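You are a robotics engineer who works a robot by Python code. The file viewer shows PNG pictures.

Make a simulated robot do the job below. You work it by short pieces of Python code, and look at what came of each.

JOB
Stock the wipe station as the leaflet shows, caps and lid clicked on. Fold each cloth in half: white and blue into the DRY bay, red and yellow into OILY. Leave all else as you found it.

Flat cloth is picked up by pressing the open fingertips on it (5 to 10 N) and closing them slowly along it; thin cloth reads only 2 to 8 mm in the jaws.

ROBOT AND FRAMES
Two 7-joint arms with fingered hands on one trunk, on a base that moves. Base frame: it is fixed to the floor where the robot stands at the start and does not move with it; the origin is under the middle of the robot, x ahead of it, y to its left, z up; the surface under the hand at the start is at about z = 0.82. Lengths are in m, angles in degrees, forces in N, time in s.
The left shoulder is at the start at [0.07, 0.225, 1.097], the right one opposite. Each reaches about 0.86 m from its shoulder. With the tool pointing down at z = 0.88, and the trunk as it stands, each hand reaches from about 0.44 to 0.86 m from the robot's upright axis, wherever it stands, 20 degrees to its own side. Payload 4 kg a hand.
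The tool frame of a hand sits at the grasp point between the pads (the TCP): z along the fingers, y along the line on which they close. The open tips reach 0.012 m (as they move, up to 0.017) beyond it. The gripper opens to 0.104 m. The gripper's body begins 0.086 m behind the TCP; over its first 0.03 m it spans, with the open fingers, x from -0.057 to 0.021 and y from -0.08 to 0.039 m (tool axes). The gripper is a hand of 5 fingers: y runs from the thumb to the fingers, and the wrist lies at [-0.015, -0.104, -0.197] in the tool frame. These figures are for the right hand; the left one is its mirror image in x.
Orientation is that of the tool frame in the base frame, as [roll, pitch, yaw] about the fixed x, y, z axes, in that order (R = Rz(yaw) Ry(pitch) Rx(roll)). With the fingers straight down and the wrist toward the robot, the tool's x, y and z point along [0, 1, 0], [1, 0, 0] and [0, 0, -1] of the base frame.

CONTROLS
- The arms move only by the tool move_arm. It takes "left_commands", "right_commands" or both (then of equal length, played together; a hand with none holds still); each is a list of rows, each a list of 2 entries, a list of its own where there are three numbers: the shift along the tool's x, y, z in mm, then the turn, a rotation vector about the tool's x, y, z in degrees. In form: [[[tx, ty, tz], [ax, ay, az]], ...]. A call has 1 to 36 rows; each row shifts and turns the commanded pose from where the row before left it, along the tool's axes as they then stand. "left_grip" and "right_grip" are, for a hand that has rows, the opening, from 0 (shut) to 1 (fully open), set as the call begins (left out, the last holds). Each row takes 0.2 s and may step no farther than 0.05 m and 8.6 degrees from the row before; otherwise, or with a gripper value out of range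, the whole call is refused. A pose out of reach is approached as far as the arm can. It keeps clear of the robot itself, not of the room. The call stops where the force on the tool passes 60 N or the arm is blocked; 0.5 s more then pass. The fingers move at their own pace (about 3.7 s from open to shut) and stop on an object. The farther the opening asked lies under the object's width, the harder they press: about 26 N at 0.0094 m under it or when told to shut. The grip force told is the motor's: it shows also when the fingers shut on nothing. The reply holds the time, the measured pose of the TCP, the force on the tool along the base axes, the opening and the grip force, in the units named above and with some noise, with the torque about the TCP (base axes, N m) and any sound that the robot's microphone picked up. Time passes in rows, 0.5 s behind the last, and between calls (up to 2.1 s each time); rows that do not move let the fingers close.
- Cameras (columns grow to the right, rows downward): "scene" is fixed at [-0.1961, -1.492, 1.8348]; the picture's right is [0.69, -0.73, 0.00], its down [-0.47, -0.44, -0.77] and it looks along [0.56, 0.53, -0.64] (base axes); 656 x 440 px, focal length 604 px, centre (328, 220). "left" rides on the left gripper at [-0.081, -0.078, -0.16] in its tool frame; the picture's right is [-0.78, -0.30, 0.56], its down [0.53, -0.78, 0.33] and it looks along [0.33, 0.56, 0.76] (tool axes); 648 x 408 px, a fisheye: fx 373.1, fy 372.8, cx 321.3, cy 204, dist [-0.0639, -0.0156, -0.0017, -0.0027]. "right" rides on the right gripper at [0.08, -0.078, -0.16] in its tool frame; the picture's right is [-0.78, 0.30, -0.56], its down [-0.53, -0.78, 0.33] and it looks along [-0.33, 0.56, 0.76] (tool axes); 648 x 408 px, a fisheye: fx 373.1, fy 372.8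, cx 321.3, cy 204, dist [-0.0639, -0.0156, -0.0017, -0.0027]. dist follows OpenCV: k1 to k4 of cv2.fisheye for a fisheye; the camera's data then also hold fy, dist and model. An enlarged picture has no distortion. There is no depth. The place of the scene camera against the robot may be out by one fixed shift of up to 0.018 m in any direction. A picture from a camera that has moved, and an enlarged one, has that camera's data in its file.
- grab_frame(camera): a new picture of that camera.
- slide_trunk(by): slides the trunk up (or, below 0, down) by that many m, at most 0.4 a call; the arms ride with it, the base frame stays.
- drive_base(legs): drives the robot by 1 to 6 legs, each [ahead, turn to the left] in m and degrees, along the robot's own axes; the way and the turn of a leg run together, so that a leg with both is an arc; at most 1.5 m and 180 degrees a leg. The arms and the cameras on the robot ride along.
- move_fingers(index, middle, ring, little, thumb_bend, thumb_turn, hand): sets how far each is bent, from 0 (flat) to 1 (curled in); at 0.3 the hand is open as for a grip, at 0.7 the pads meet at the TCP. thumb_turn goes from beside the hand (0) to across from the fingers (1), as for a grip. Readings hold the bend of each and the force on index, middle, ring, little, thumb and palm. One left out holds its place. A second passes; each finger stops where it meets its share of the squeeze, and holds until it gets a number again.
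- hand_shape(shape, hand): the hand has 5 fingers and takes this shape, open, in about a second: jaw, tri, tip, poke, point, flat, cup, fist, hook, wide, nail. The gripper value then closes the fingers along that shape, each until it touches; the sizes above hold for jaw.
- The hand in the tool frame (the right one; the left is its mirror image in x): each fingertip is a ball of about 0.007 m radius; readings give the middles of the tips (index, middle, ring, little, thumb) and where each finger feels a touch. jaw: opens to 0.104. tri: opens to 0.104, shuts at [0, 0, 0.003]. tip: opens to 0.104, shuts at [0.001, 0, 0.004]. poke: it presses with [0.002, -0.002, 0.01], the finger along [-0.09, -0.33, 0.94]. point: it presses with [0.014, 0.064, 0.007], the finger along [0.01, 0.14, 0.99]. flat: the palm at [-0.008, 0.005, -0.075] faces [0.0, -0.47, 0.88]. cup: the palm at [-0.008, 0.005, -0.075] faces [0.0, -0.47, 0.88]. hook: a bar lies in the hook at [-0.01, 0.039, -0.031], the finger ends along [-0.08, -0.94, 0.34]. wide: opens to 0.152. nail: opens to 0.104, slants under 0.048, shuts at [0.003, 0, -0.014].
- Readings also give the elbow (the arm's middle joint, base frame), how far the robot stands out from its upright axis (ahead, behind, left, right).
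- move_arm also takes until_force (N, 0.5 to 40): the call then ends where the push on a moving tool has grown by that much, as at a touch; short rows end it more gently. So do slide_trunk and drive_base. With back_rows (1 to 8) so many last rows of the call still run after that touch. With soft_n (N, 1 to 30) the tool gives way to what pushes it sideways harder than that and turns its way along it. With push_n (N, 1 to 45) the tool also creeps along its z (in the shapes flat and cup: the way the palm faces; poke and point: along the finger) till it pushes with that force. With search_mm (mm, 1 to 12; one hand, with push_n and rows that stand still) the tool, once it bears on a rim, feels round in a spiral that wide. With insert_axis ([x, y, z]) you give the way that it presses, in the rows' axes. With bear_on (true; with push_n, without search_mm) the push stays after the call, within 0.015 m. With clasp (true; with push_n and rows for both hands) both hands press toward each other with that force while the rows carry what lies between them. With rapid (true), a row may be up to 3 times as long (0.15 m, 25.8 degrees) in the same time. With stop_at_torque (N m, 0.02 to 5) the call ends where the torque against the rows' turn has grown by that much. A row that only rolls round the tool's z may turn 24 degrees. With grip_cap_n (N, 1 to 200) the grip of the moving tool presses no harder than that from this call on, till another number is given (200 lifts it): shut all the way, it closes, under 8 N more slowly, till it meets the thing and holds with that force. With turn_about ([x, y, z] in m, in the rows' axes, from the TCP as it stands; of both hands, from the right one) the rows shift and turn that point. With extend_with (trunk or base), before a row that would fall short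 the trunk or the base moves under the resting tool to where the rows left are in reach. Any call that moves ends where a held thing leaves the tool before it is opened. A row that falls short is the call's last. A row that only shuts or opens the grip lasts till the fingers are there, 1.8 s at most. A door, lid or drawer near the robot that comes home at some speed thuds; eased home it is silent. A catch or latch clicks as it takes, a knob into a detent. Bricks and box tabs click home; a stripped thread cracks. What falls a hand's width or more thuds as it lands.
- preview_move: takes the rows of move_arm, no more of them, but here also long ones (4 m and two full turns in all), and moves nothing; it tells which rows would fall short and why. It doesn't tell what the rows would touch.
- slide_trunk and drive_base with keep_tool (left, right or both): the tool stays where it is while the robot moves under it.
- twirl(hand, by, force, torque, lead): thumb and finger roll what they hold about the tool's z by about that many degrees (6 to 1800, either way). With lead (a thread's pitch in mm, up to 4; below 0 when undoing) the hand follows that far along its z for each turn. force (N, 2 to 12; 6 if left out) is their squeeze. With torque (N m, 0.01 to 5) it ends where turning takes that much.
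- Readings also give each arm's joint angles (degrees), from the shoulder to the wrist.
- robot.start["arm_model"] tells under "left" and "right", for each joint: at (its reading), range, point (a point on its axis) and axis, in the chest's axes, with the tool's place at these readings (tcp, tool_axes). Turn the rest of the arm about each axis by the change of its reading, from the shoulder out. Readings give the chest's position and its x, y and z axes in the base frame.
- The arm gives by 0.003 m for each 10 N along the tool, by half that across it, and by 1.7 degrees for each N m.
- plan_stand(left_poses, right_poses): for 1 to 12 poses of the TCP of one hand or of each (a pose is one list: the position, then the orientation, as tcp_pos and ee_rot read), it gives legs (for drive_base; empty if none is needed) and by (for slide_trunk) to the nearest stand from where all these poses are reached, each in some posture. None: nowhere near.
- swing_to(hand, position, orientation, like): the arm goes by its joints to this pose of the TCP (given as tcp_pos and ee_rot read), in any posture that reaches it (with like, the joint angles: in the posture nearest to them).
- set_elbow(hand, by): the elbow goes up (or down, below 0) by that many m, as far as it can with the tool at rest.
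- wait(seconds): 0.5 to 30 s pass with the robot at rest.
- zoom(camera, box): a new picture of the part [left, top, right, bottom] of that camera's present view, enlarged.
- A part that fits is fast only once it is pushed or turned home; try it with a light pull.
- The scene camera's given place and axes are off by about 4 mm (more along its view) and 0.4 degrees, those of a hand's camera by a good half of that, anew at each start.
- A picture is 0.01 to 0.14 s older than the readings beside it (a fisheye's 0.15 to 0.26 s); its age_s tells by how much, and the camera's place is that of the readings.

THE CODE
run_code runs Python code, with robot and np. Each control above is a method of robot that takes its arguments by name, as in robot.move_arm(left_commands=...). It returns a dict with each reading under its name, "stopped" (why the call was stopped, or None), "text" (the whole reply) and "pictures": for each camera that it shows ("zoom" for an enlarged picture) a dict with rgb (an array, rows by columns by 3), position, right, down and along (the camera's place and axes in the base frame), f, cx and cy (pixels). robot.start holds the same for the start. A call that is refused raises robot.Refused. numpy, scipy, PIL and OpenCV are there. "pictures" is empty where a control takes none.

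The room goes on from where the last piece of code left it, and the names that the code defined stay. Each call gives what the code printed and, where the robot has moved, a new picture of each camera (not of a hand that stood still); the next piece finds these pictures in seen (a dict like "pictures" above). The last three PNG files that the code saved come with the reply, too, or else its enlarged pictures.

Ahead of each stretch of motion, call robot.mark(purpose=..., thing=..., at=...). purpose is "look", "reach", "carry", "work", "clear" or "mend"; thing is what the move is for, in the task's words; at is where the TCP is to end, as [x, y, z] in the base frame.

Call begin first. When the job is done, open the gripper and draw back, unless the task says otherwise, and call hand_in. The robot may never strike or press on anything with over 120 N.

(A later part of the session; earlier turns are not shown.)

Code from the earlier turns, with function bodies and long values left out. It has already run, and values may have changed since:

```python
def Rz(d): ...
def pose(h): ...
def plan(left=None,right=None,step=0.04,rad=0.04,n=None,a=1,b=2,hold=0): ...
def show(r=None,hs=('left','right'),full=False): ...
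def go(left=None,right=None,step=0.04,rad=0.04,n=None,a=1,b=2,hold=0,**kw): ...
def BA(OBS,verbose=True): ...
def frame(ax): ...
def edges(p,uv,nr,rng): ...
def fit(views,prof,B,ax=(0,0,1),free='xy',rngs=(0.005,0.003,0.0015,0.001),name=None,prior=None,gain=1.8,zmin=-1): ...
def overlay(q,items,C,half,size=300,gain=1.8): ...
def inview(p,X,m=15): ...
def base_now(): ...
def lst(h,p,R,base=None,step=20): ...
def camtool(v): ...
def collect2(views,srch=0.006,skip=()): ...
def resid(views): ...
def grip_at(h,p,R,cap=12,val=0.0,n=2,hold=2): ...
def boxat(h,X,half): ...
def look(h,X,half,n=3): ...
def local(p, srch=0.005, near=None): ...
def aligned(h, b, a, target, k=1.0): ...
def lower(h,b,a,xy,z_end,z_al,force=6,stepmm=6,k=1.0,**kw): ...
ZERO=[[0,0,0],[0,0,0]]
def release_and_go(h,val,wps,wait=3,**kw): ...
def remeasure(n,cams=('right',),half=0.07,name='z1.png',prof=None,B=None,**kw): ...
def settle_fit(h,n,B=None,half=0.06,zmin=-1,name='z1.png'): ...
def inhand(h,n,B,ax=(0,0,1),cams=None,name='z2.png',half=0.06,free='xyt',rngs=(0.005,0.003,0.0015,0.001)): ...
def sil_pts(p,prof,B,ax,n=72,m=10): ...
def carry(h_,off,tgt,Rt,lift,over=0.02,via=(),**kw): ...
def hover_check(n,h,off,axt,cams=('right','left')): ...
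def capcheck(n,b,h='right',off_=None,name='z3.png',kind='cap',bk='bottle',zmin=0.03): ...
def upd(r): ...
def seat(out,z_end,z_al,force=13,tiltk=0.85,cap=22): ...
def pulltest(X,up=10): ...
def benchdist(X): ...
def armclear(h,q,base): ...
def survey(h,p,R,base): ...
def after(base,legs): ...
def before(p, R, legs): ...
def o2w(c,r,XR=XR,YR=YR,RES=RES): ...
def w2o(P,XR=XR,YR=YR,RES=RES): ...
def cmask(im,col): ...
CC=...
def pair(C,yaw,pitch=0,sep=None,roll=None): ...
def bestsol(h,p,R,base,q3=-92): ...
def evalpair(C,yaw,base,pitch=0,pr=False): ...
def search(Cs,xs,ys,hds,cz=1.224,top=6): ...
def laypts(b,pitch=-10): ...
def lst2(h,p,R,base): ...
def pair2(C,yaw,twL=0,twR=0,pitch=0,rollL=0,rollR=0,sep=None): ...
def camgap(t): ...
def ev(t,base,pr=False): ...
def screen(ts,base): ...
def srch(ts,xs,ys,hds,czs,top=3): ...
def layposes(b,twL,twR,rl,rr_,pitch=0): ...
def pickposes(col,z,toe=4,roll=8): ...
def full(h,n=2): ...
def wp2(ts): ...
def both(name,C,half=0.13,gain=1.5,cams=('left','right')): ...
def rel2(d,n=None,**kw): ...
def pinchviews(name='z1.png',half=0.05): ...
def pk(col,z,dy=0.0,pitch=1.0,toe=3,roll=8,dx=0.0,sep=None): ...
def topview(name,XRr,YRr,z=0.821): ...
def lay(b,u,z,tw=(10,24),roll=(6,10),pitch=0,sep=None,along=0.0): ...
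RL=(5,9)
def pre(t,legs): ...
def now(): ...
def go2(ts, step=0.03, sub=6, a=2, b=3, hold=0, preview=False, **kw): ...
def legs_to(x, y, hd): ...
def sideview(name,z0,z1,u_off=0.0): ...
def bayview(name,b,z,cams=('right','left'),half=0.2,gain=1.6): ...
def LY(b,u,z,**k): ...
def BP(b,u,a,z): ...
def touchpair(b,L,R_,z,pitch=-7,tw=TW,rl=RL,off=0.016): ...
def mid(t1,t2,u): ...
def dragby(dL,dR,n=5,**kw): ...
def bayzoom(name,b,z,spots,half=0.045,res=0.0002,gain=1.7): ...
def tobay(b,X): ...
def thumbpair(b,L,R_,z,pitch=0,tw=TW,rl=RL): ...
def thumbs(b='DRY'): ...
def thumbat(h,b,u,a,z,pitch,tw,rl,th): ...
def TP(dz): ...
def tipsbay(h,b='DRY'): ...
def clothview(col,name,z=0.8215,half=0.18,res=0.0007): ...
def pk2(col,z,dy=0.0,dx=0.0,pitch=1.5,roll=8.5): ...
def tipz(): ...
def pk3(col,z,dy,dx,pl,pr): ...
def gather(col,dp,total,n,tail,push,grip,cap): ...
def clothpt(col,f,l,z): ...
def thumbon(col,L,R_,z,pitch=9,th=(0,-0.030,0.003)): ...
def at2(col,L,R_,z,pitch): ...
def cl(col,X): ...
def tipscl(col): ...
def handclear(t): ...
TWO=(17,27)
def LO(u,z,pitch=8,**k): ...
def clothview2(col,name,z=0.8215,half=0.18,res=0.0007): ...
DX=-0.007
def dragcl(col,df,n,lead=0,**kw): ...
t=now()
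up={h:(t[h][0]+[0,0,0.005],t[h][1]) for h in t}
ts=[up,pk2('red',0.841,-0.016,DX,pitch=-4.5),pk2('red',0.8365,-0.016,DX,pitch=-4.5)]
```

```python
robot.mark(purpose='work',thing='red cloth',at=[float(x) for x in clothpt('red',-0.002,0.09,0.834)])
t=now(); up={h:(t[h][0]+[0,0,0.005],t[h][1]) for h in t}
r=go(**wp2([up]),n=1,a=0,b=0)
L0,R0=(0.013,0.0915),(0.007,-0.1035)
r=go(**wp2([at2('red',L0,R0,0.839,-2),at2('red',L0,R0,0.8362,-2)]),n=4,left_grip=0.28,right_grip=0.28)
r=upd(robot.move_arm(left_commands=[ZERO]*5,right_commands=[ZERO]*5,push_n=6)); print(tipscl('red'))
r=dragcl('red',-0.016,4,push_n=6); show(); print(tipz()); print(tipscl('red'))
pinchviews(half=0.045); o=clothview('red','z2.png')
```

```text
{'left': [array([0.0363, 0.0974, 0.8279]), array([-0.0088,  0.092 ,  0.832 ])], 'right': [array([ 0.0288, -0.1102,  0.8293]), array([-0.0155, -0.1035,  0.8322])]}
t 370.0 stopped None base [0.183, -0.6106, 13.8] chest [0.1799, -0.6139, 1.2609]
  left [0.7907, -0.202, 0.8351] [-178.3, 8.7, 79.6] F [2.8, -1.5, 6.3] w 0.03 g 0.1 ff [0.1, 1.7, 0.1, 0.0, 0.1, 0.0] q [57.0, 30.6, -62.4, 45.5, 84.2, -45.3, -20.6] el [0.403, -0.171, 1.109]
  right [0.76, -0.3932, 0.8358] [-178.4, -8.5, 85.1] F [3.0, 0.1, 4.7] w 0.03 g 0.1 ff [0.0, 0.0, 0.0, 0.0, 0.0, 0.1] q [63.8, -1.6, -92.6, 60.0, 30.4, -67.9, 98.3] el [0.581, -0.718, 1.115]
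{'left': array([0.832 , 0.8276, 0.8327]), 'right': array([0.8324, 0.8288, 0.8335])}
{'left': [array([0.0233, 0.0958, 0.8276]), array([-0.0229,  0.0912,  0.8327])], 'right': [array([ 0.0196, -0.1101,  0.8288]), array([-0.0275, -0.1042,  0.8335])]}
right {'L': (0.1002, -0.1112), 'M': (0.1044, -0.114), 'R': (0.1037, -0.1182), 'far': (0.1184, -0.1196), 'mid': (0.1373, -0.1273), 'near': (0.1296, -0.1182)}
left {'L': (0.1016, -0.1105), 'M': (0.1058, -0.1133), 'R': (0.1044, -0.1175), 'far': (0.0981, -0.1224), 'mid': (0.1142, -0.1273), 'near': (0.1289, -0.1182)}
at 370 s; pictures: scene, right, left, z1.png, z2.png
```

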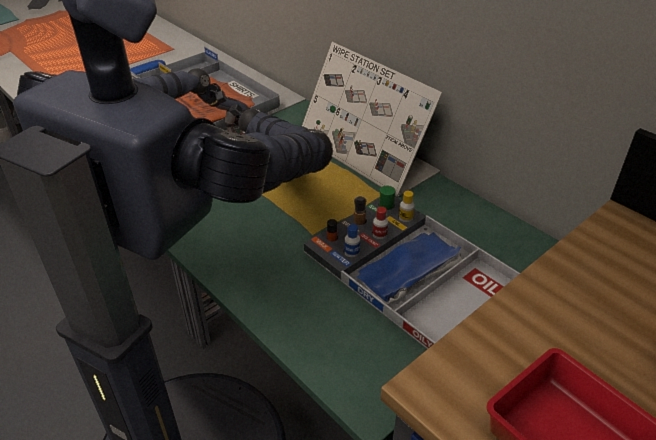

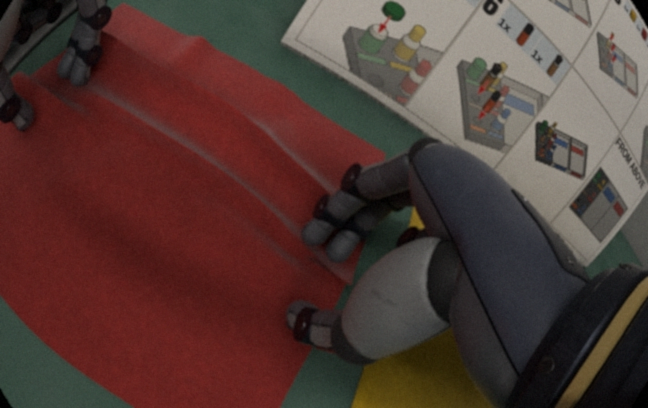

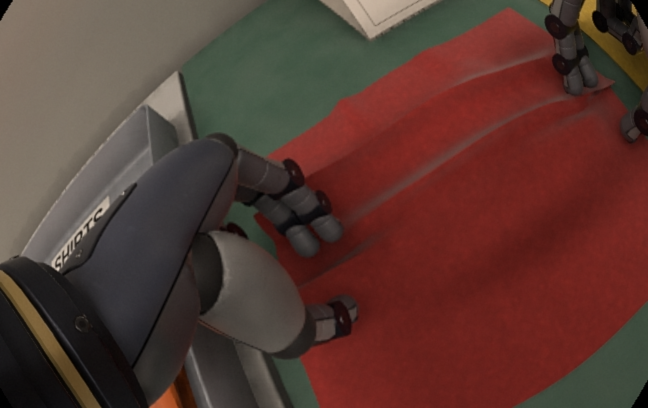

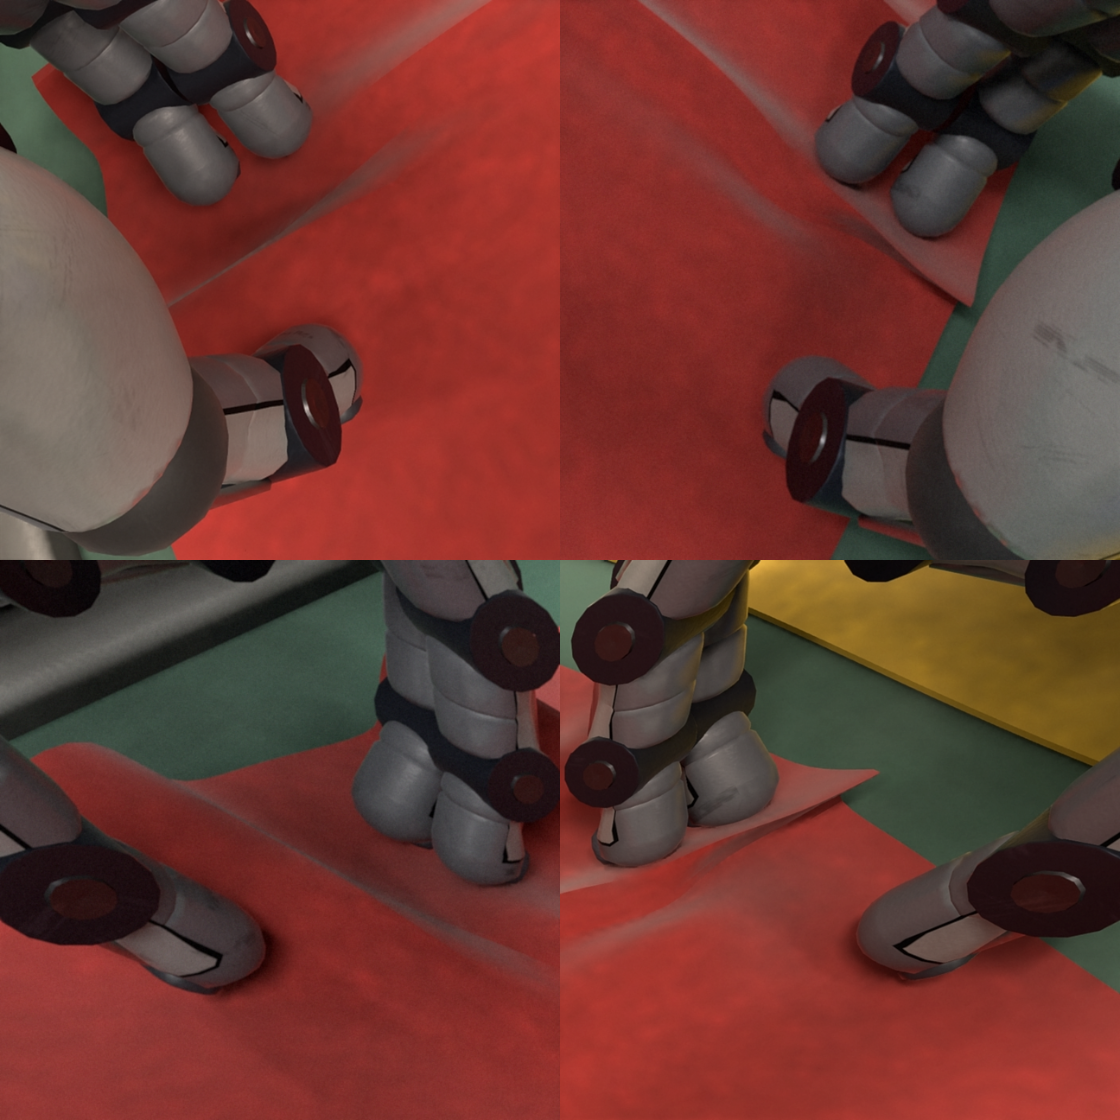

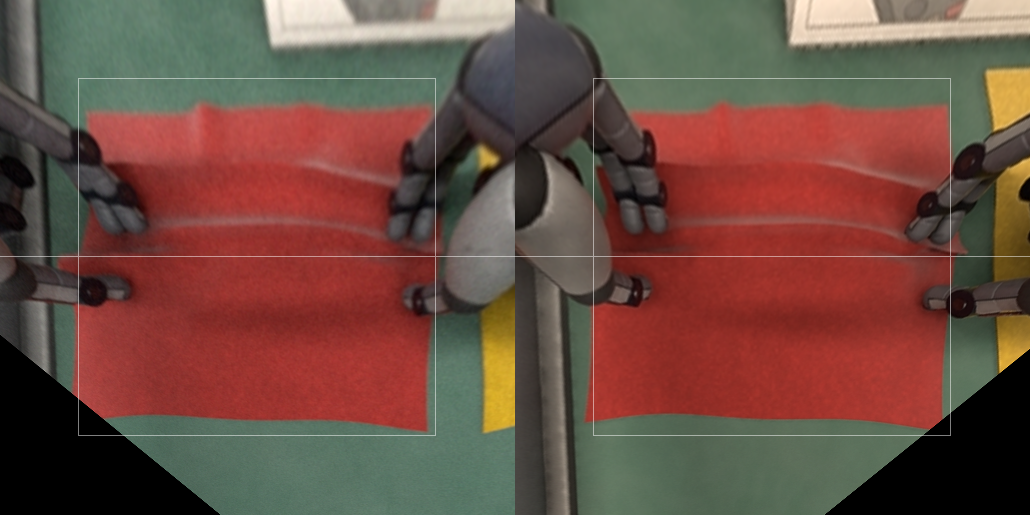

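```python
t=now(); fl={h:cl('red',t[h][0]) for h in t}
L1=(fl['left'][0]+0.001,fl['left'][1]); R1=(fl['right'][0]+0.001,fl['right'][1])
r=go(**wp2([at2('red',L1,R1,0.8355,4.3)]),n=3)
r=upd(robot.move_arm(left_commands=[ZERO]*6,right_commands=[ZERO]*6,push_n=6.5)); show(); print(tipz()); print(tipscl('red'))
pinchviews(half=0.045)
```

```text
t 372.9 stopped None base [0.1829, -0.6107, 13.8] chest [0.1785, -0.6139, 1.2609]
  left [0.7888, -0.2013, 0.8336] [176.3, 8.3, 78.7] F [-0.7, -0.1, 5.8] w 0.0316 g 0.1 ff [0.0, 0.0, 0.0, 0.1, 0.1, 0.1] q [53.4, 33.3, -60.1, 50.3, 85.0, -39.9, -22.5] el [0.384, -0.161, 1.099]
  right [0.7566, -0.3921, 0.8344] [176.6, -8.4, 86.0] F [-1.1, -2.3, 5.6] w 0.0281 g 0.1 ff [0.0, 0.0, 0.1, 0.1, 0.1, 0.0] q [63.0, -1.9, -94.9, 62.0, 24.3, -69.4, 102.8] el [0.578, -0.717, 1.11]
{'left': array([0.8324, 0.8299, 0.8295]), 'right': array([0.8328, 0.8298, 0.8301])}
{'left': [array([0.0201, 0.0979, 0.8299]), array([-0.0242,  0.0911,  0.8295])], 'right': [array([ 0.014 , -0.11  ,  0.8298]), array([-0.0307, -0.1037,  0.8301])]}
at 373 s; pictures: scene, right, left, z1.png
```

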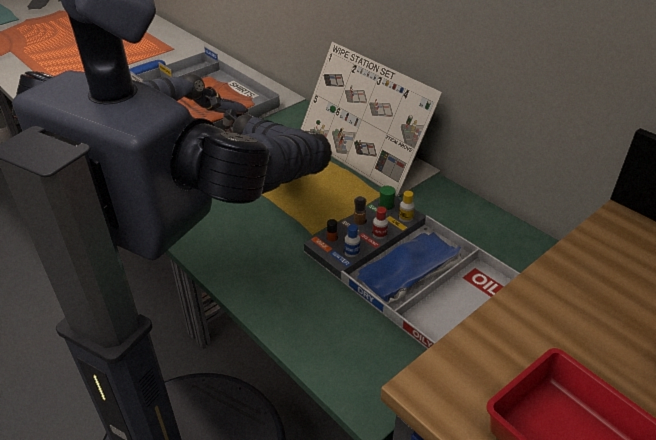

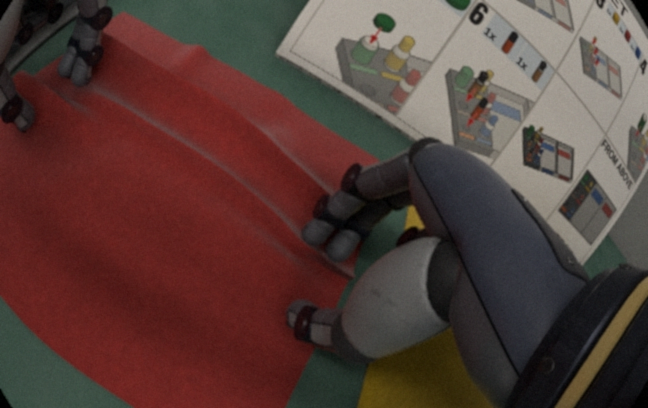

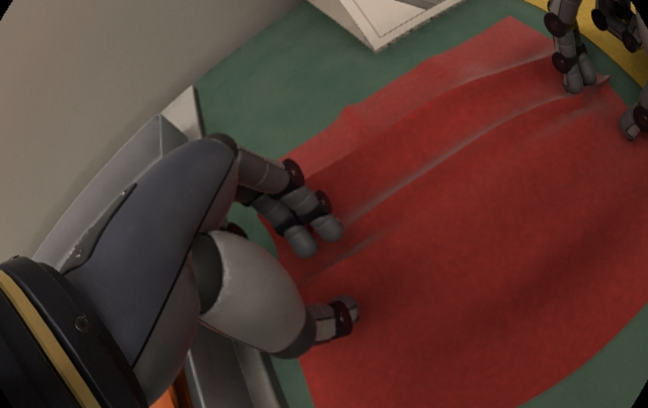

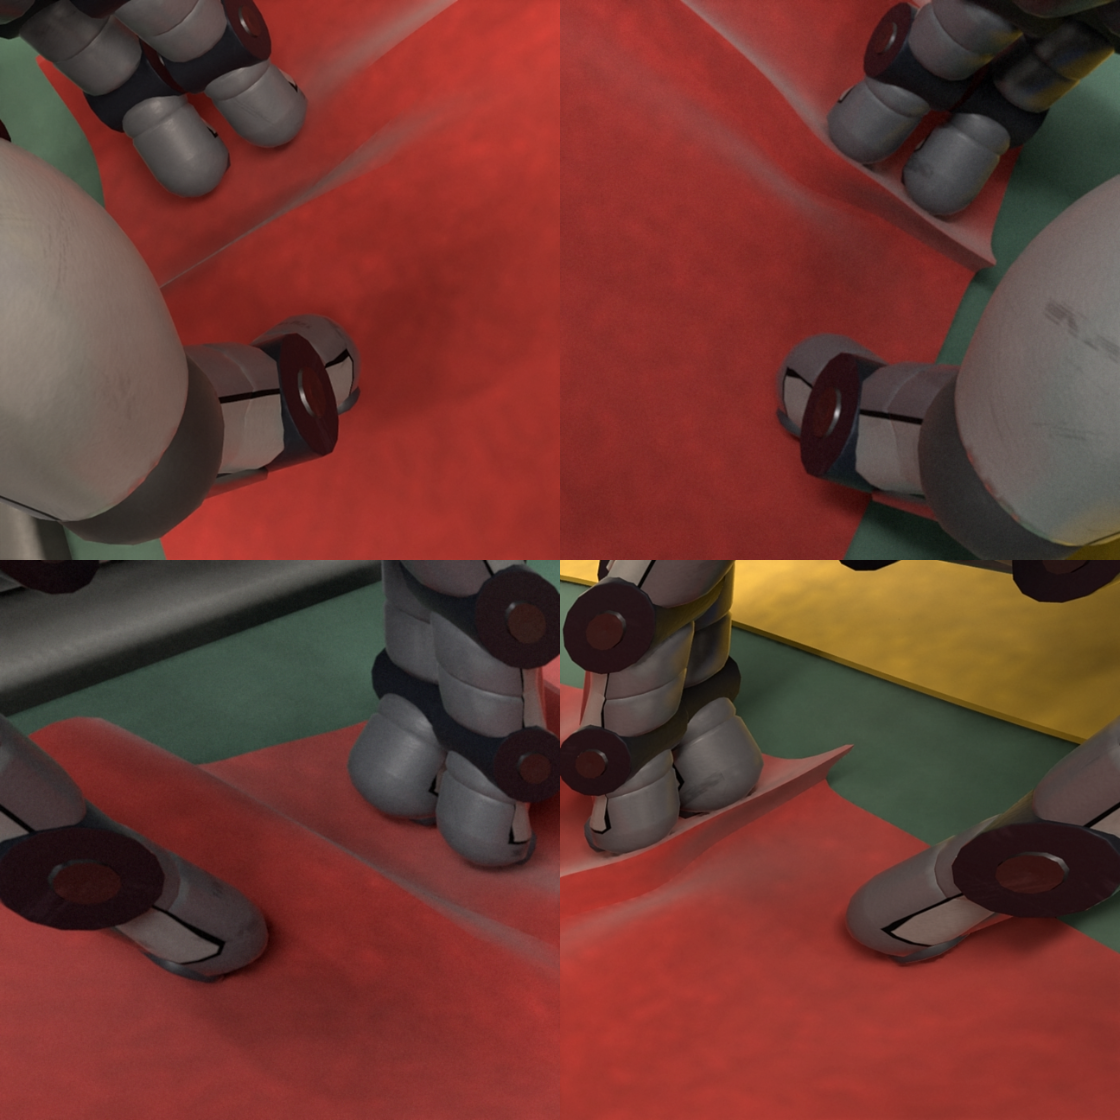

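```python
r=gather('red',{'left':-0.8,'right':-1.0},-0.011,5,3,6.5,0.0,13); show(full=True); print(tipz()); print(tipscl('red'))
pinchviews(half=0.04); o=clothview('red','z2.png')
```

```text
t 375.0 stopped None base [0.183, -0.6106, 13.8] chest [0.179, -0.6136, 1.2609]
  left [0.7994, -0.2027, 0.8337] [175.7, 8.2, 78.6] F [-0.5, -0.1, 4.0] w 0.0008 g 12.6 ff [0.0, 0.0, 0.0, 0.1, 0.0, 0.0] q [54.1, 31.3, -59.4, 47.1, 85.7, -39.7, -24.7] el [0.393, -0.169, 1.099]
   tips [[-0.0071, -0.0025, 0.0019], [0.0104, -0.002, 0.0014], [0.025, -0.0078, -0.0579], [0.0361, -0.0072, -0.0641], [-0.0014, -0.0159, 0.0032]] bend [0.71, 0.73, 0.97, 0.98, 0.63, 1.0] T [0.03, 0.34, -0.2]
  right [0.7682, -0.3933, 0.8338] [175.5, -8.6, 86.3] F [-0.6, -1.0, 5.3] w 0.0008 g 13.0 ff [0.0, 0.0, 0.0, 0.0, 0.0, 0.0] q [63.0, -2.0, -94.8, 60.3, 23.3, -67.8, 102.5] el [0.578, -0.716, 1.11]
   tips [[0.0081, -0.0011, 0.0032], [-0.0096, 0.0004, 0.0022], [-0.0249, -0.0067, -0.0601], [-0.0362, -0.0075, -0.0659], [0.0002, -0.0146, 0.0021]] bend [0.71, 0.72, 0.98, 0.99, 0.63, 1.0] T [0.15, 0.02, 0.04]
{'left': array([0.8327, 0.8307, 0.8296]), 'right': array([0.8318, 0.8302, 0.8306])}
{'left': [array([0.0081, 0.1005, 0.8307]), array([-0.0064,  0.0894,  0.8296])], 'right': [array([ 0.0048, -0.1118,  0.8302]), array([-0.0108, -0.103 ,  0.8306])]}
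right {'L': (0.1016, -0.0937), 'M': (0.11, -0.0986), 'R': (0.1016, -0.1028), 'far': (0.1191, -0.1224), 'mid': (0.117, -0.1119), 'near': (0.1086, -0.1175)}
left {'L': (0.1016, -0.0937), 'M': (0.1093, -0.0986), 'R': (0.1009, -0.1028), 'far': (0.1044, -0.1294), 'mid': (0.1114, -0.1042), 'near': (0.1317, -0.1168)}
at 375 s; pictures: scene, right, left, z1.png, z2.png
```

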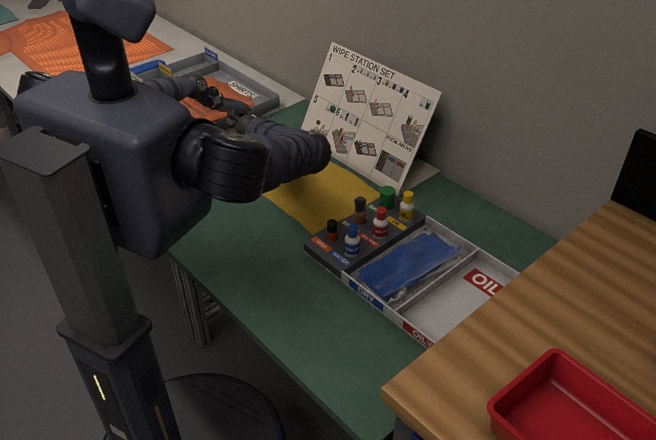

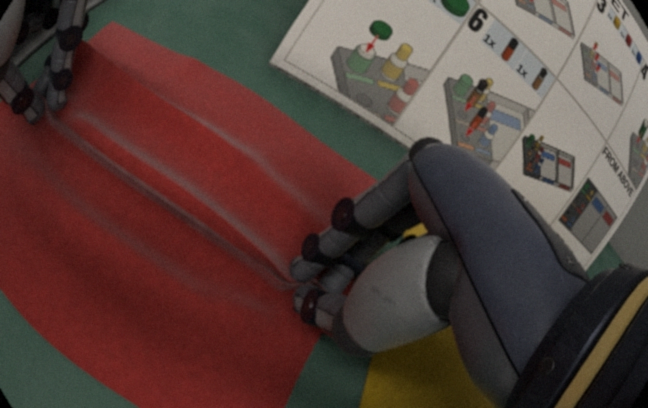

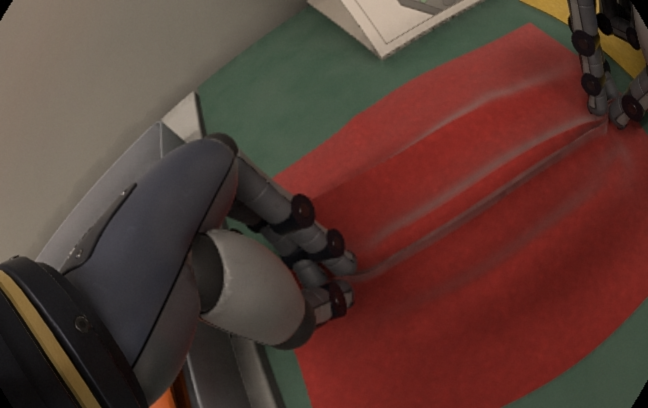

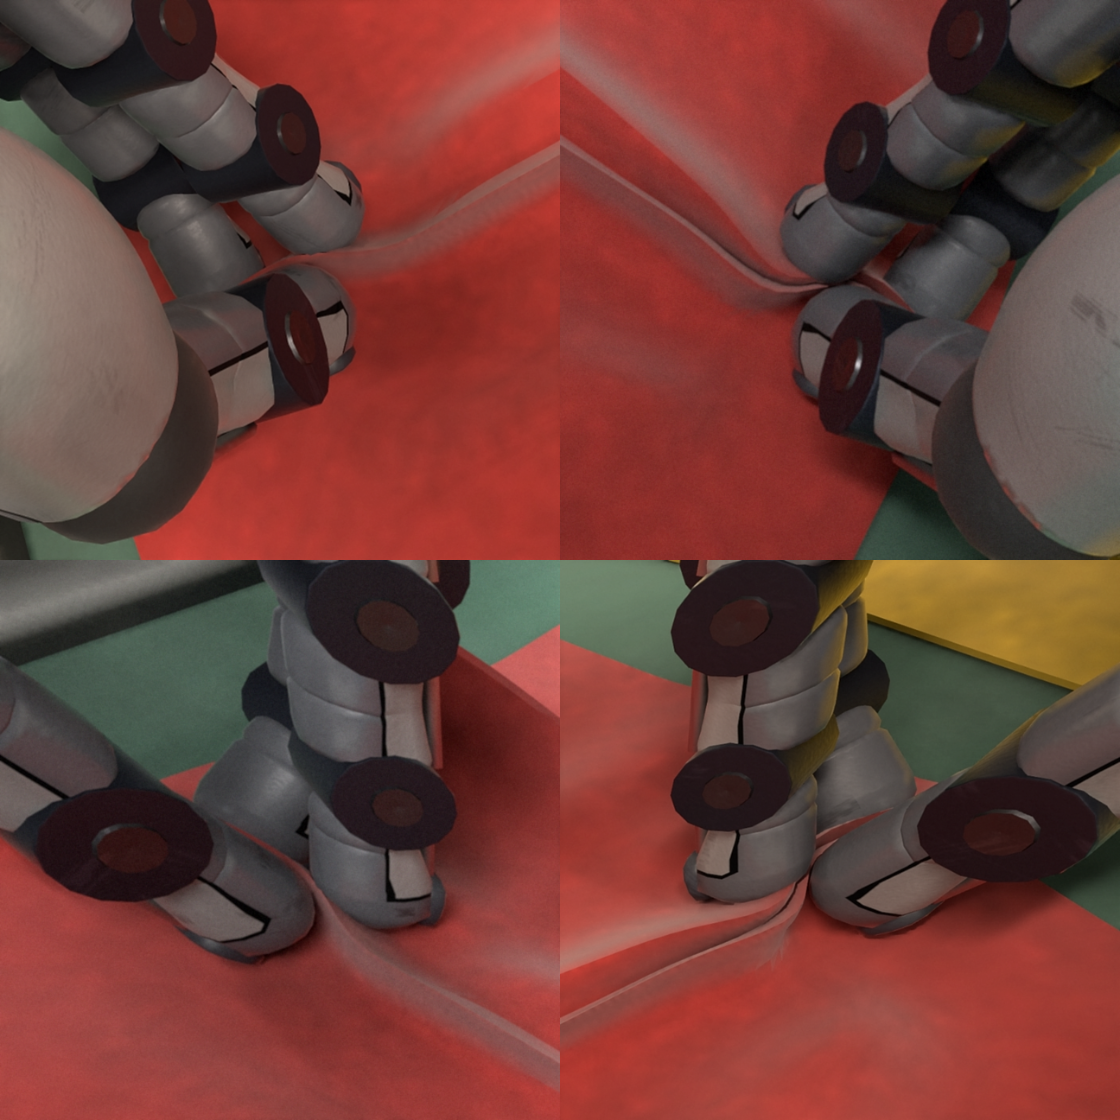

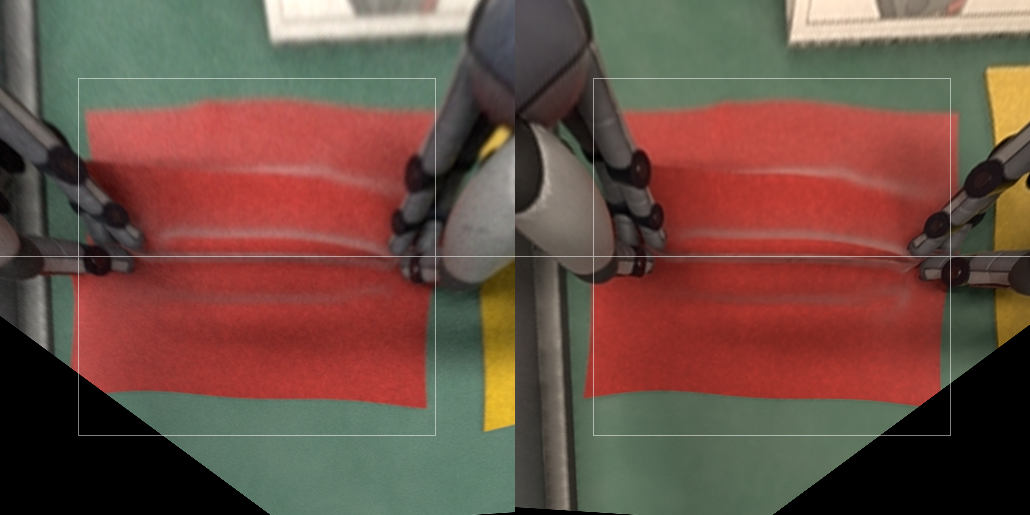

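```python
robot.mark(purpose='carry',thing='red cloth',at=[float(x) for x in LO(0.118,0.848)['left'][0]])
r=rel2(np.array([0,0,0.025]),step=0.007,hold=1); show(full=True)
pinchviews(half=0.05)
```

```text
t 377.1 stopped None base [0.1829, -0.6107, 13.8] chest [0.1803, -0.6131, 1.2609]
  left [0.7999, -0.2032, 0.8568] [175.5, 8.3, 78.6] F [-0.8, -0.8, 0.8] w 0.0 g 12.7 ff [0.0, 0.0, 0.0, 0.0, 0.1, 0.0] q [55.3, 33.7, -59.9, 52.0, 83.5, -41.3, -19.9] el [0.388, -0.158, 1.107]
   tips [[-0.0091, -0.0014, 0.0033], [0.008, -0.0017, 0.0011], [0.0247, -0.005, -0.0653], [0.0364, -0.0055, -0.0701], [-0.0015, -0.0142, 0.0022]] bend [0.71, 0.72, 1.0, 1.0, 0.65, 1.0] T [-0.05, -0.03, -0.22]
  right [0.7684, -0.3929, 0.8558] [175.6, -8.5, 86.2] F [0.4, -1.4, -0.3] w 0.0008 g 13.0 ff [0.0, 0.0, 0.1, 0.0, 0.0, 0.0] q [64.6, -0.8, -93.3, 64.0, 24.3, -70.8, 101.5] el [0.584, -0.722, 1.119]
   tips [[0.0081, -0.0011, 0.0032], [-0.0104, -0.0007, 0.0034], [-0.0246, -0.0046, -0.0656], [-0.038, -0.0042, -0.0694], [0.0005, -0.0134, 0.002]] bend [0.71, 0.72, 1.0, 1.0, 0.64, 1.0] T [0.25, 0.15, -0.01]
at 377 s; pictures: scene, right, left, z1.png
```

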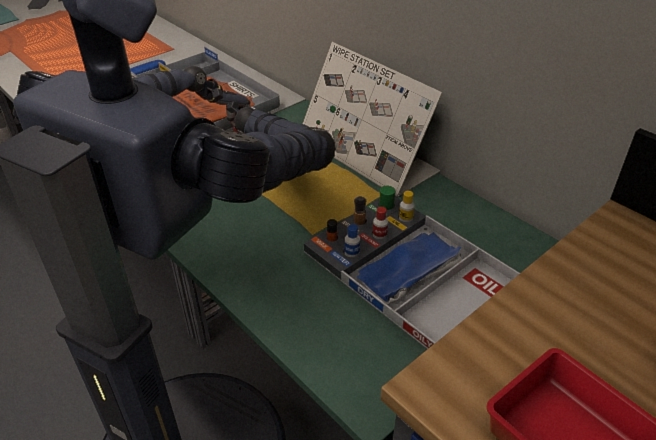

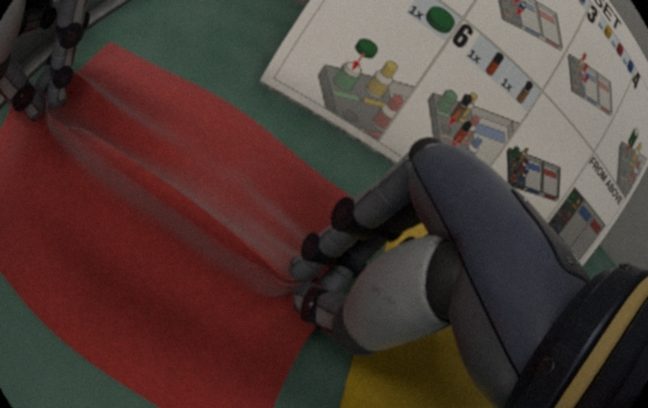

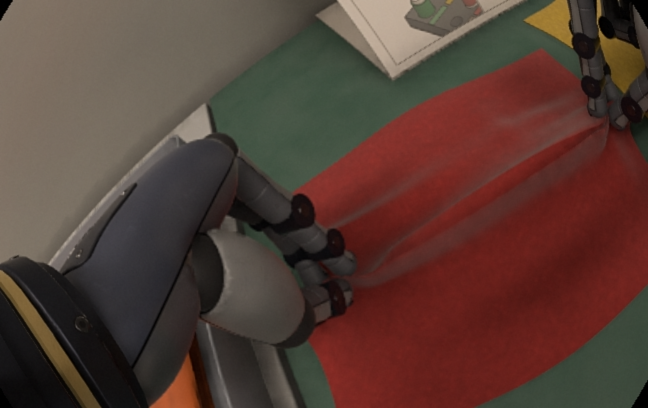

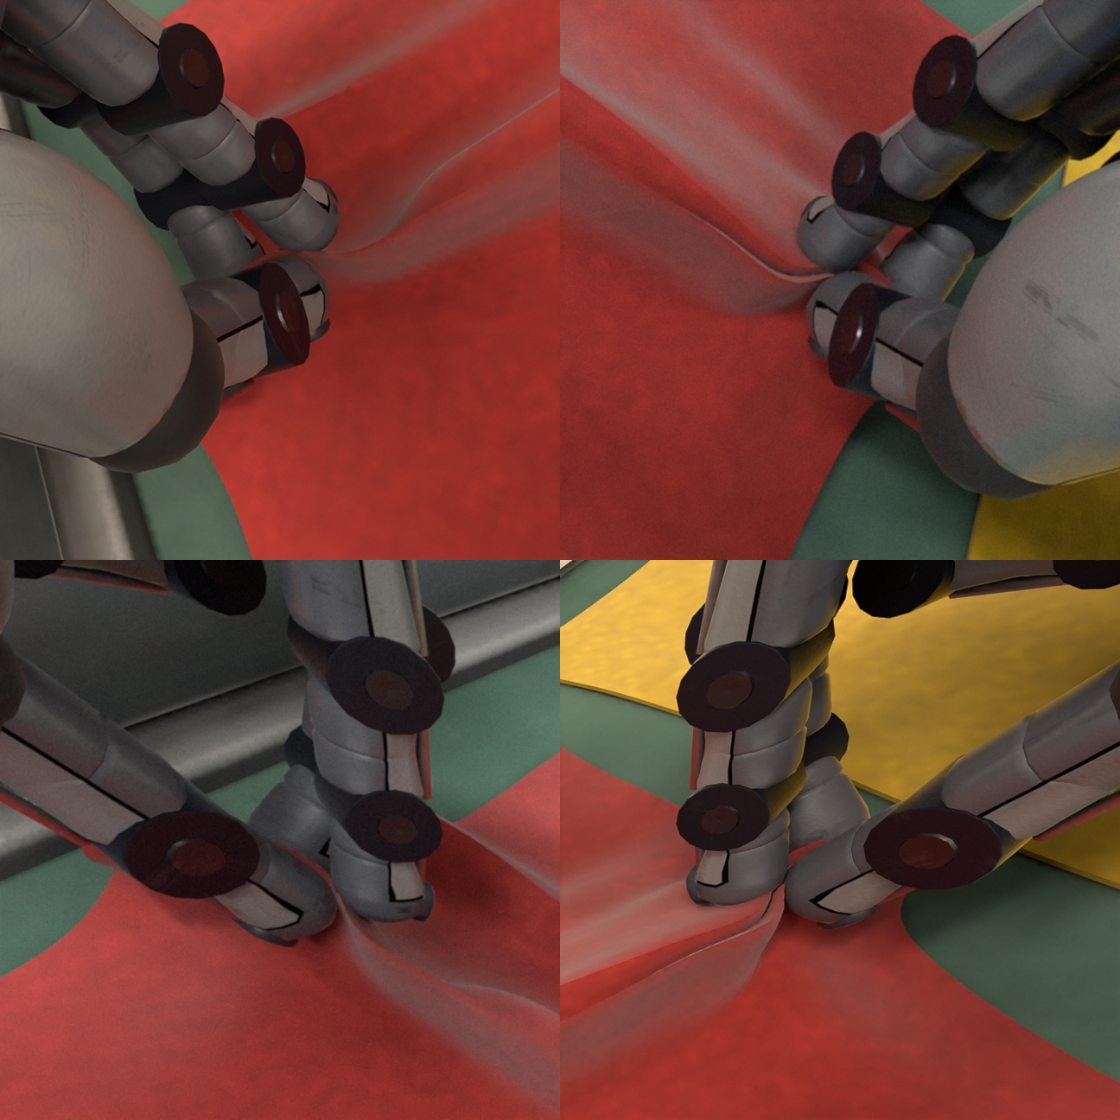

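```python
b0=base_now(); print(np.linalg.norm(pose('left')[0]-pose('right')[0]))
for lg in([[0,-72]],[[0,-76]],[[0,-80]],[[-0.04,-35],[0.06,-36]],[[-0.04,-35],[0.06,-40]]):
    b=after(b0,lg); print(lg,np.round(b,3),[round(float(ev(LO(u,z,along=al),b)),1) for u,z,al in((0.03,1.08,-0.13),(0.03,0.99,-0.007),(0.016,0.956,-0.007),(0.118,0.848,-0.007))])
b=after(b0,[[0,-76]])
for u,z,al in((0.03,1.08,-0.13),(0.016,0.956,-0.007),(0.118,0.848,-0.007)): ev(LO(u,z,along=al),b,True)
```

```text
0.1923001300051563
[[0, -72]] [  0.18   -0.613 -58.396   1.261] [19.1, 23.5, 22.1, 4.3]
[[0, -76]] [  0.18   -0.613 -62.396   1.261] [22.1, 18.2, 16.9, 13.8]
[[0, -80]] [  0.18   -0.613 -66.396   1.261] [25.2, 12.7, 11.7, 12.3]
[[-0.04, -35], [0.06, -36]] [  0.187  -0.648 -57.396   1.261] [14.4, 23.1, 21.7, 21.9]
[[-0.04, -35], [0.06, -40]] [  0.185  -0.649 -61.396   1.261] [17.5, 17.6, 16.4, 20.2]
    left D=0.421 [ 89.  58. -89. 105.  68. -49.  42.] m38 elbow [ 0.74 -0.61  1.26] [0.579, 0.311, 0.185]
    right D=0.388 [ 93.  14. -93. 113.  48. -93. 106.] m22 elbow [ 0.11 -1.09  1.28] [0.226, 0.219, 0.17]
    left D=0.516 [  85.   57. -105.   80.   91.  -25.   10.] m41 elbow [ 0.74 -0.62  1.24] [0.568, 0.269, 0.167]
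    right D=0.519 [ 75.  -6. -95.  79.  31. -83.  99.] m16 elbow [ 0.21 -1.03  1.17] [0.144, 0.149, 0.149]
    left D=0.615 [ 69.  30. -96.  40. 115. -23. -21.] m37 elbow [ 0.67 -0.75  1.15] [0.419, 0.156, 0.065]
    right D=0.582 [  68.   -5. -101.   57.   28.  -59.   94.] m18 elbow [ 0.2  -1.02  1.14] [0.133, 0.116, 0.047]
at 377 s; pictures: none, as the robot has not moved
```

```python
def LO(u,z,pitch=8,along=-0.007,sep=0.191): return lay('OILY',u,z,TWO,RL,pitch=pitch,sep=sep,along=along)
legs=[[0,-77]]
tA=pre(LO(0.035,1.08,along=-0.135),legs); b=base_now(); print([tA[h][0].round(3) for h in tA],[round(float(np.linalg.norm(tA[h][0][:2]-np.array(b[:2]))),3) for h in tA])
t=now(); d=Rz(CC['red'][1])@[-0.01,0,0]+[0,0,0.115]; u1={h:(t[h][0]+d,t[h][1]) for h in t}
assert go2([u1,tA],preview=True)
r=go2([u1,tA],step=0.016); show(full=True)
pinchviews(half=0.07)
```

```text
[array([ 0.712, -0.267,  1.08 ]), array([ 0.653, -0.448,  1.08 ])] [0.635, 0.501]
12 rows every row is in reach
t 381.5 stopped None base [0.1829, -0.6107, 13.8] chest [0.1801, -0.6128, 1.2612]
  left [0.7121, -0.2662, 1.0805] [172.1, 7.4, 88.2] F [-0.6, -2.3, 1.0] w 0.0 g 13.1 ff [0.1, 0.0, 0.1, 0.0, 0.0, 0.1] q [65.1, 55.0, -58.1, 106.1, 61.0, -62.5, 35.8] el [0.317, -0.08, 1.186]
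   tips [[-0.0091, -0.0014, 0.0033], [0.008, -0.0017, 0.0011], [0.0247, -0.005, -0.0653], [0.0364, -0.0055, -0.0701], [-0.0015, -0.0142, 0.0022]] bend [0.71, 0.72, 1.0, 1.0, 0.65, 1.0] T [0.09, 0.14, -0.1]
  right [0.6525, -0.4479, 1.0798] [172.6, -5.4, 100.0] F [1.1, 0.2, -0.6] w 0.0008 g 12.7 ff [0.1, 0.1, 0.1, 0.0, 0.1, 0.1] q [82.4, 13.3, -83.0, 112.6, 39.9, -100.1, 97.1] el [0.628, -0.794, 1.22]
   tips [[0.0082, -0.0001, 0.0038], [-0.0104, -0.0007, 0.0034], [-0.0246, -0.0046, -0.0656], [-0.038, -0.0042, -0.0694], [0.0005, -0.0134, 0.002]] bend [0.71, 0.72, 1.0, 1.0, 0.64, 1.0] T [0.32, -0.04, 0.01]
at 382 s; pictures: scene, right, left, z1.png
```

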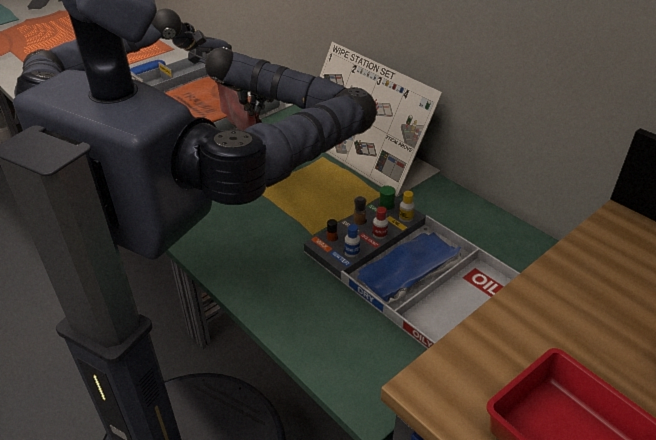

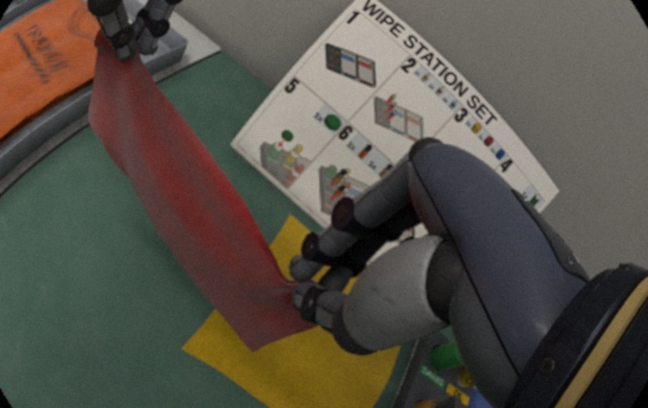

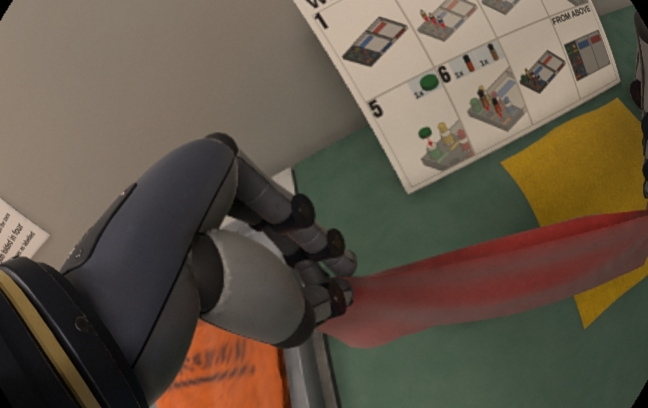

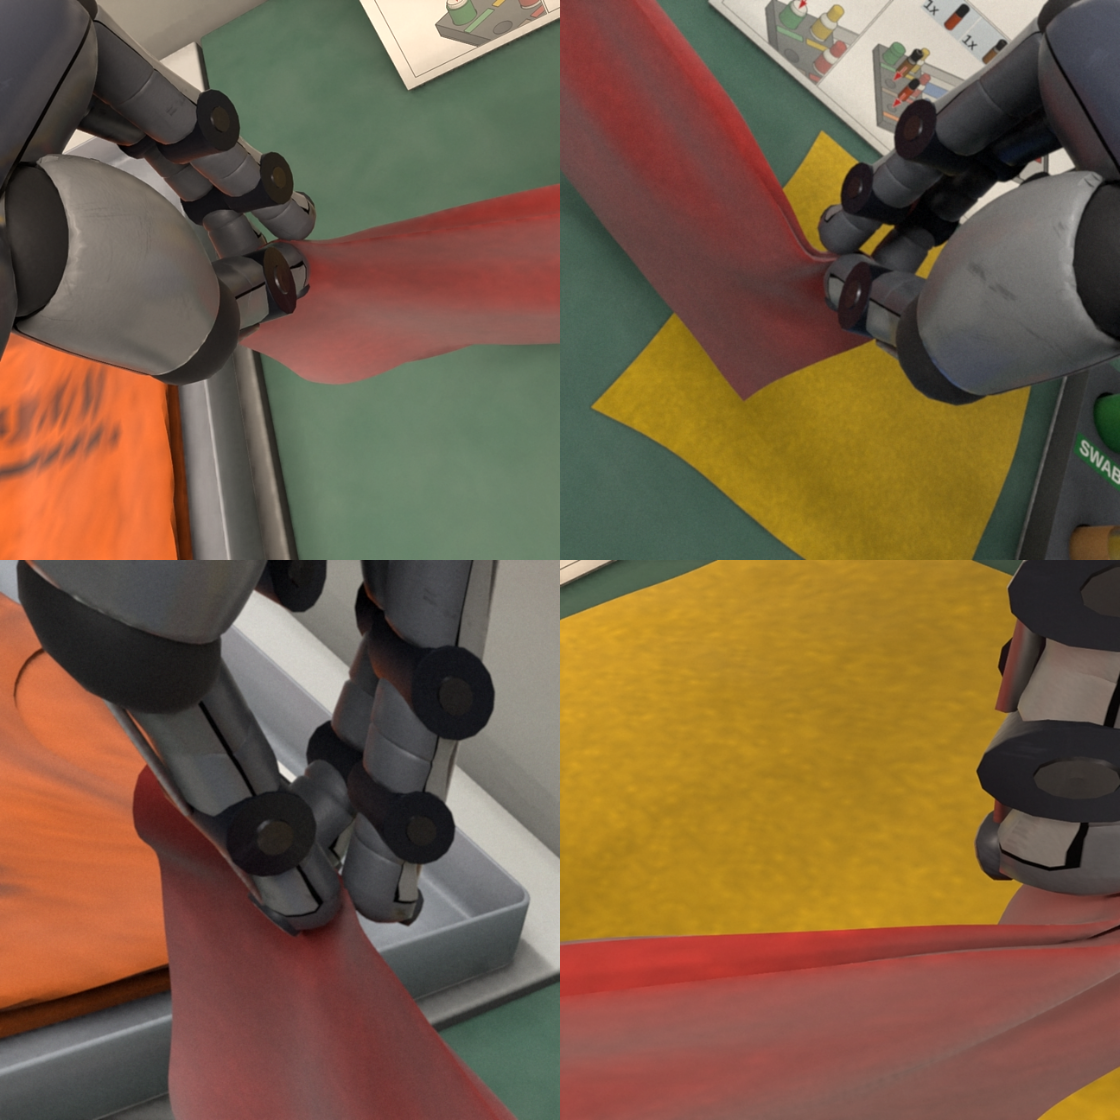

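```python
r=upd(robot.drive_base(legs=legs)); show()
assert not r['stopped']
ts=[LO(0.035,1.06,along=-0.03),LO(0.035,1.02)]
assert go2(ts+[LO(0.016,0.956),LO(0.118,0.848)],preview=True)
r=go2(ts,step=0.022,hold=1); show()
sideview('z1.png',0.86,1.05)
```

```text
t 385.9 stopped None base [0.1821, -0.6099, -63.4] chest [0.1802, -0.6135, 1.2612]
  left [0.6366, -1.0542, 1.0804] [172.2, 7.4, 11.6] F [-2.5, 1.7, 2.8] w 0.0 g 13.2 ff [0.0, 0.1, 0.1, 0.0, 0.0, 0.0] q [65.1, 54.9, -58.1, 106.3, 60.5, -62.9, 36.5] el [0.73, -0.628, 1.185]
  right [0.4466, -1.0368, 1.0793] [172.7, -5.5, 22.8] F [0.0, -0.3, -0.6] w 0.0004 g 12.9 ff [0.0, 0.1, 0.1, 0.0, 0.1, 0.1] q [82.2, 13.3, -83.0, 112.7, 39.8, -100.2, 97.1] el [0.104, -1.091, 1.22]
15 rows every row is in reach
t 389.1 stopped None base [0.1821, -0.6099, -63.4] chest [0.1807, -0.6133, 1.261]
  left [0.7653, -1.0631, 1.0192] [172.2, 7.4, 11.6] F [-2.2, -0.5, 1.6] w 0.0 g 12.7 ff [0.0, 0.0, 0.1, 0.0, 0.0, 0.1] q [60.3, 54.8, -56.0, 81.8, 73.4, -50.9, 8.7] el [0.727, -0.622, 1.17]
  right [0.5755, -1.0477, 1.0198] [172.8, -5.3, 23.3] F [1.3, -0.8, 1.6] w 0.0004 g 13.0 ff [0.1, 0.0, 0.0, 0.0, 0.0, 0.0] q [78.6, -5.7, -87.7, 80.0, 34.0, -86.3, 91.7] el [0.2, -1.039, 1.197]
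at 390 s; pictures: scene, right, left, z1.png
```

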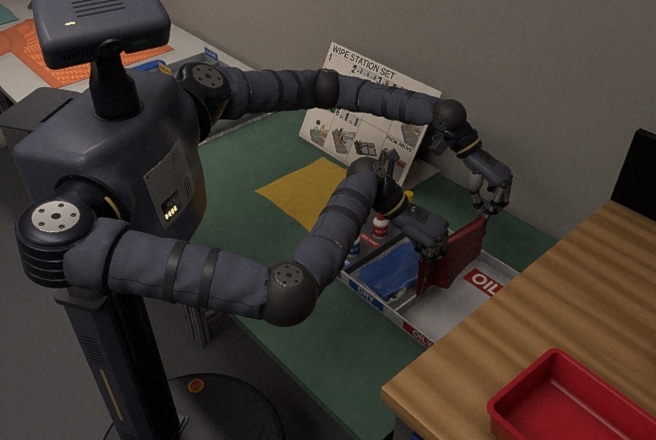

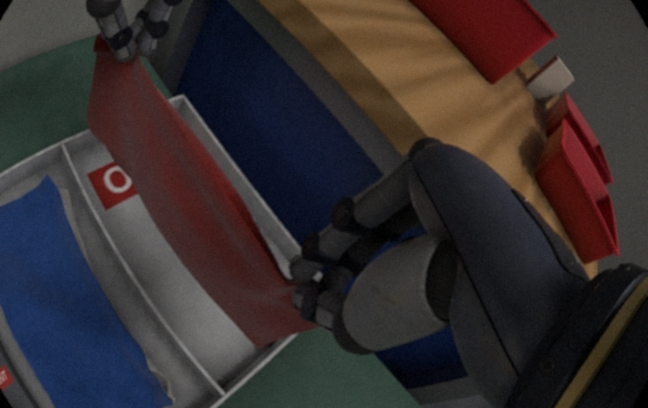

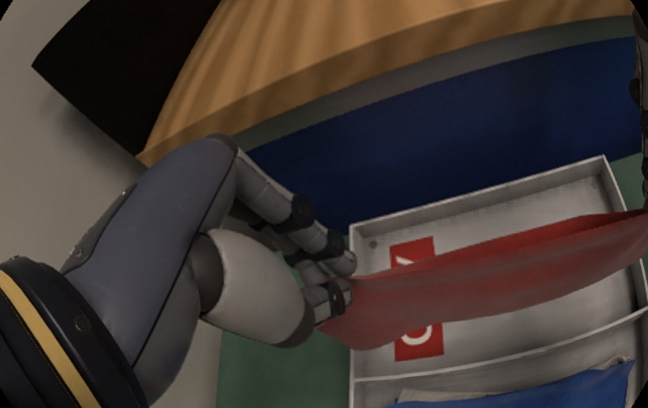

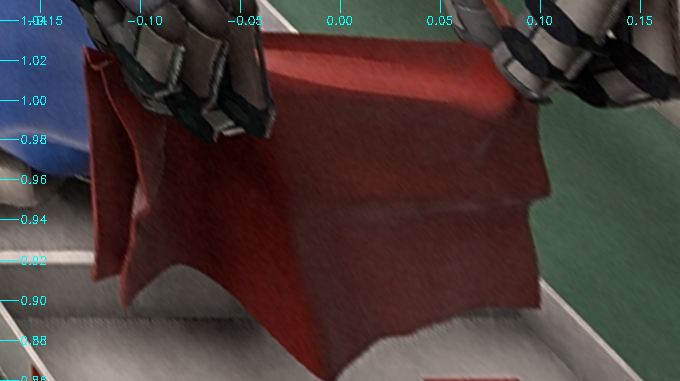

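```python
ts=[LO(0.03,0.975),LO(0.006,0.952)]
r=go2(ts,step=0.016,hold=1); show()
bayview('z1.png','OILY',0.828,cams=('right','left','scene'))
ts=[LO(0.042,0.942),LO(0.080,0.916),LO(0.104,0.886)]
r=go2(ts,step=0.012,hold=1); show()
bayview('z2.png','OILY',0.828,cams=('right','left','scene'))
```

```text
t 391.6 stopped None base [0.1821, -0.6099, -63.4] chest [0.1804, -0.6133, 1.2613]
  left [0.7676, -1.0358, 0.9528] [172.2, 7.4, 11.2] F [-2.6, 0.6, 1.8] w 0.0 g 12.7 ff [0.1, 0.0, 0.0, 0.1, 0.0, 0.0] q [52.8, 57.9, -58.3, 82.6, 74.6, -41.5, 6.2] el [0.725, -0.596, 1.155]
  right [0.5775, -1.0195, 0.9521] [172.8, -5.3, 22.7] F [2.0, -1.2, 1.0] w 0.0004 g 12.9 ff [0.0, 0.1, 0.0, 0.0, 0.0, 0.1] q [72.2, -8.5, -93.3, 77.8, 28.2, -84.1, 97.6] el [0.2091, -1.021, 1.161]
t 395.2 stopped None base [0.1821, -0.6099, -63.4] chest [0.1804, -0.6133, 1.2605]
  left [0.759, -1.1315, 0.8856] [172.4, 7.0, 11.3] F [-1.6, 1.3, 3.5] w 0.0 g 12.7 ff [0.0, 0.0, 0.0, 0.0, 0.0, 0.0] q [56.5, 36.5, -59.5, 54.8, 74.2, -37.8, -5.2] el [0.681, -0.704, 1.117]
  right [0.569, -1.1164, 0.8855] [172.8, -5.3, 23.2] F [1.5, 1.0, 1.1] w 0.0004 g 12.6 ff [0.0, 0.1, 0.0, 0.1, 0.1, 0.1] q [66.7, -4.6, -92.1, 62.6, 24.4, -66.8, 88.8] el [0.186, -1.024, 1.13]
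at 395 s; pictures: scene, right, left, z1.png, z2.png
```

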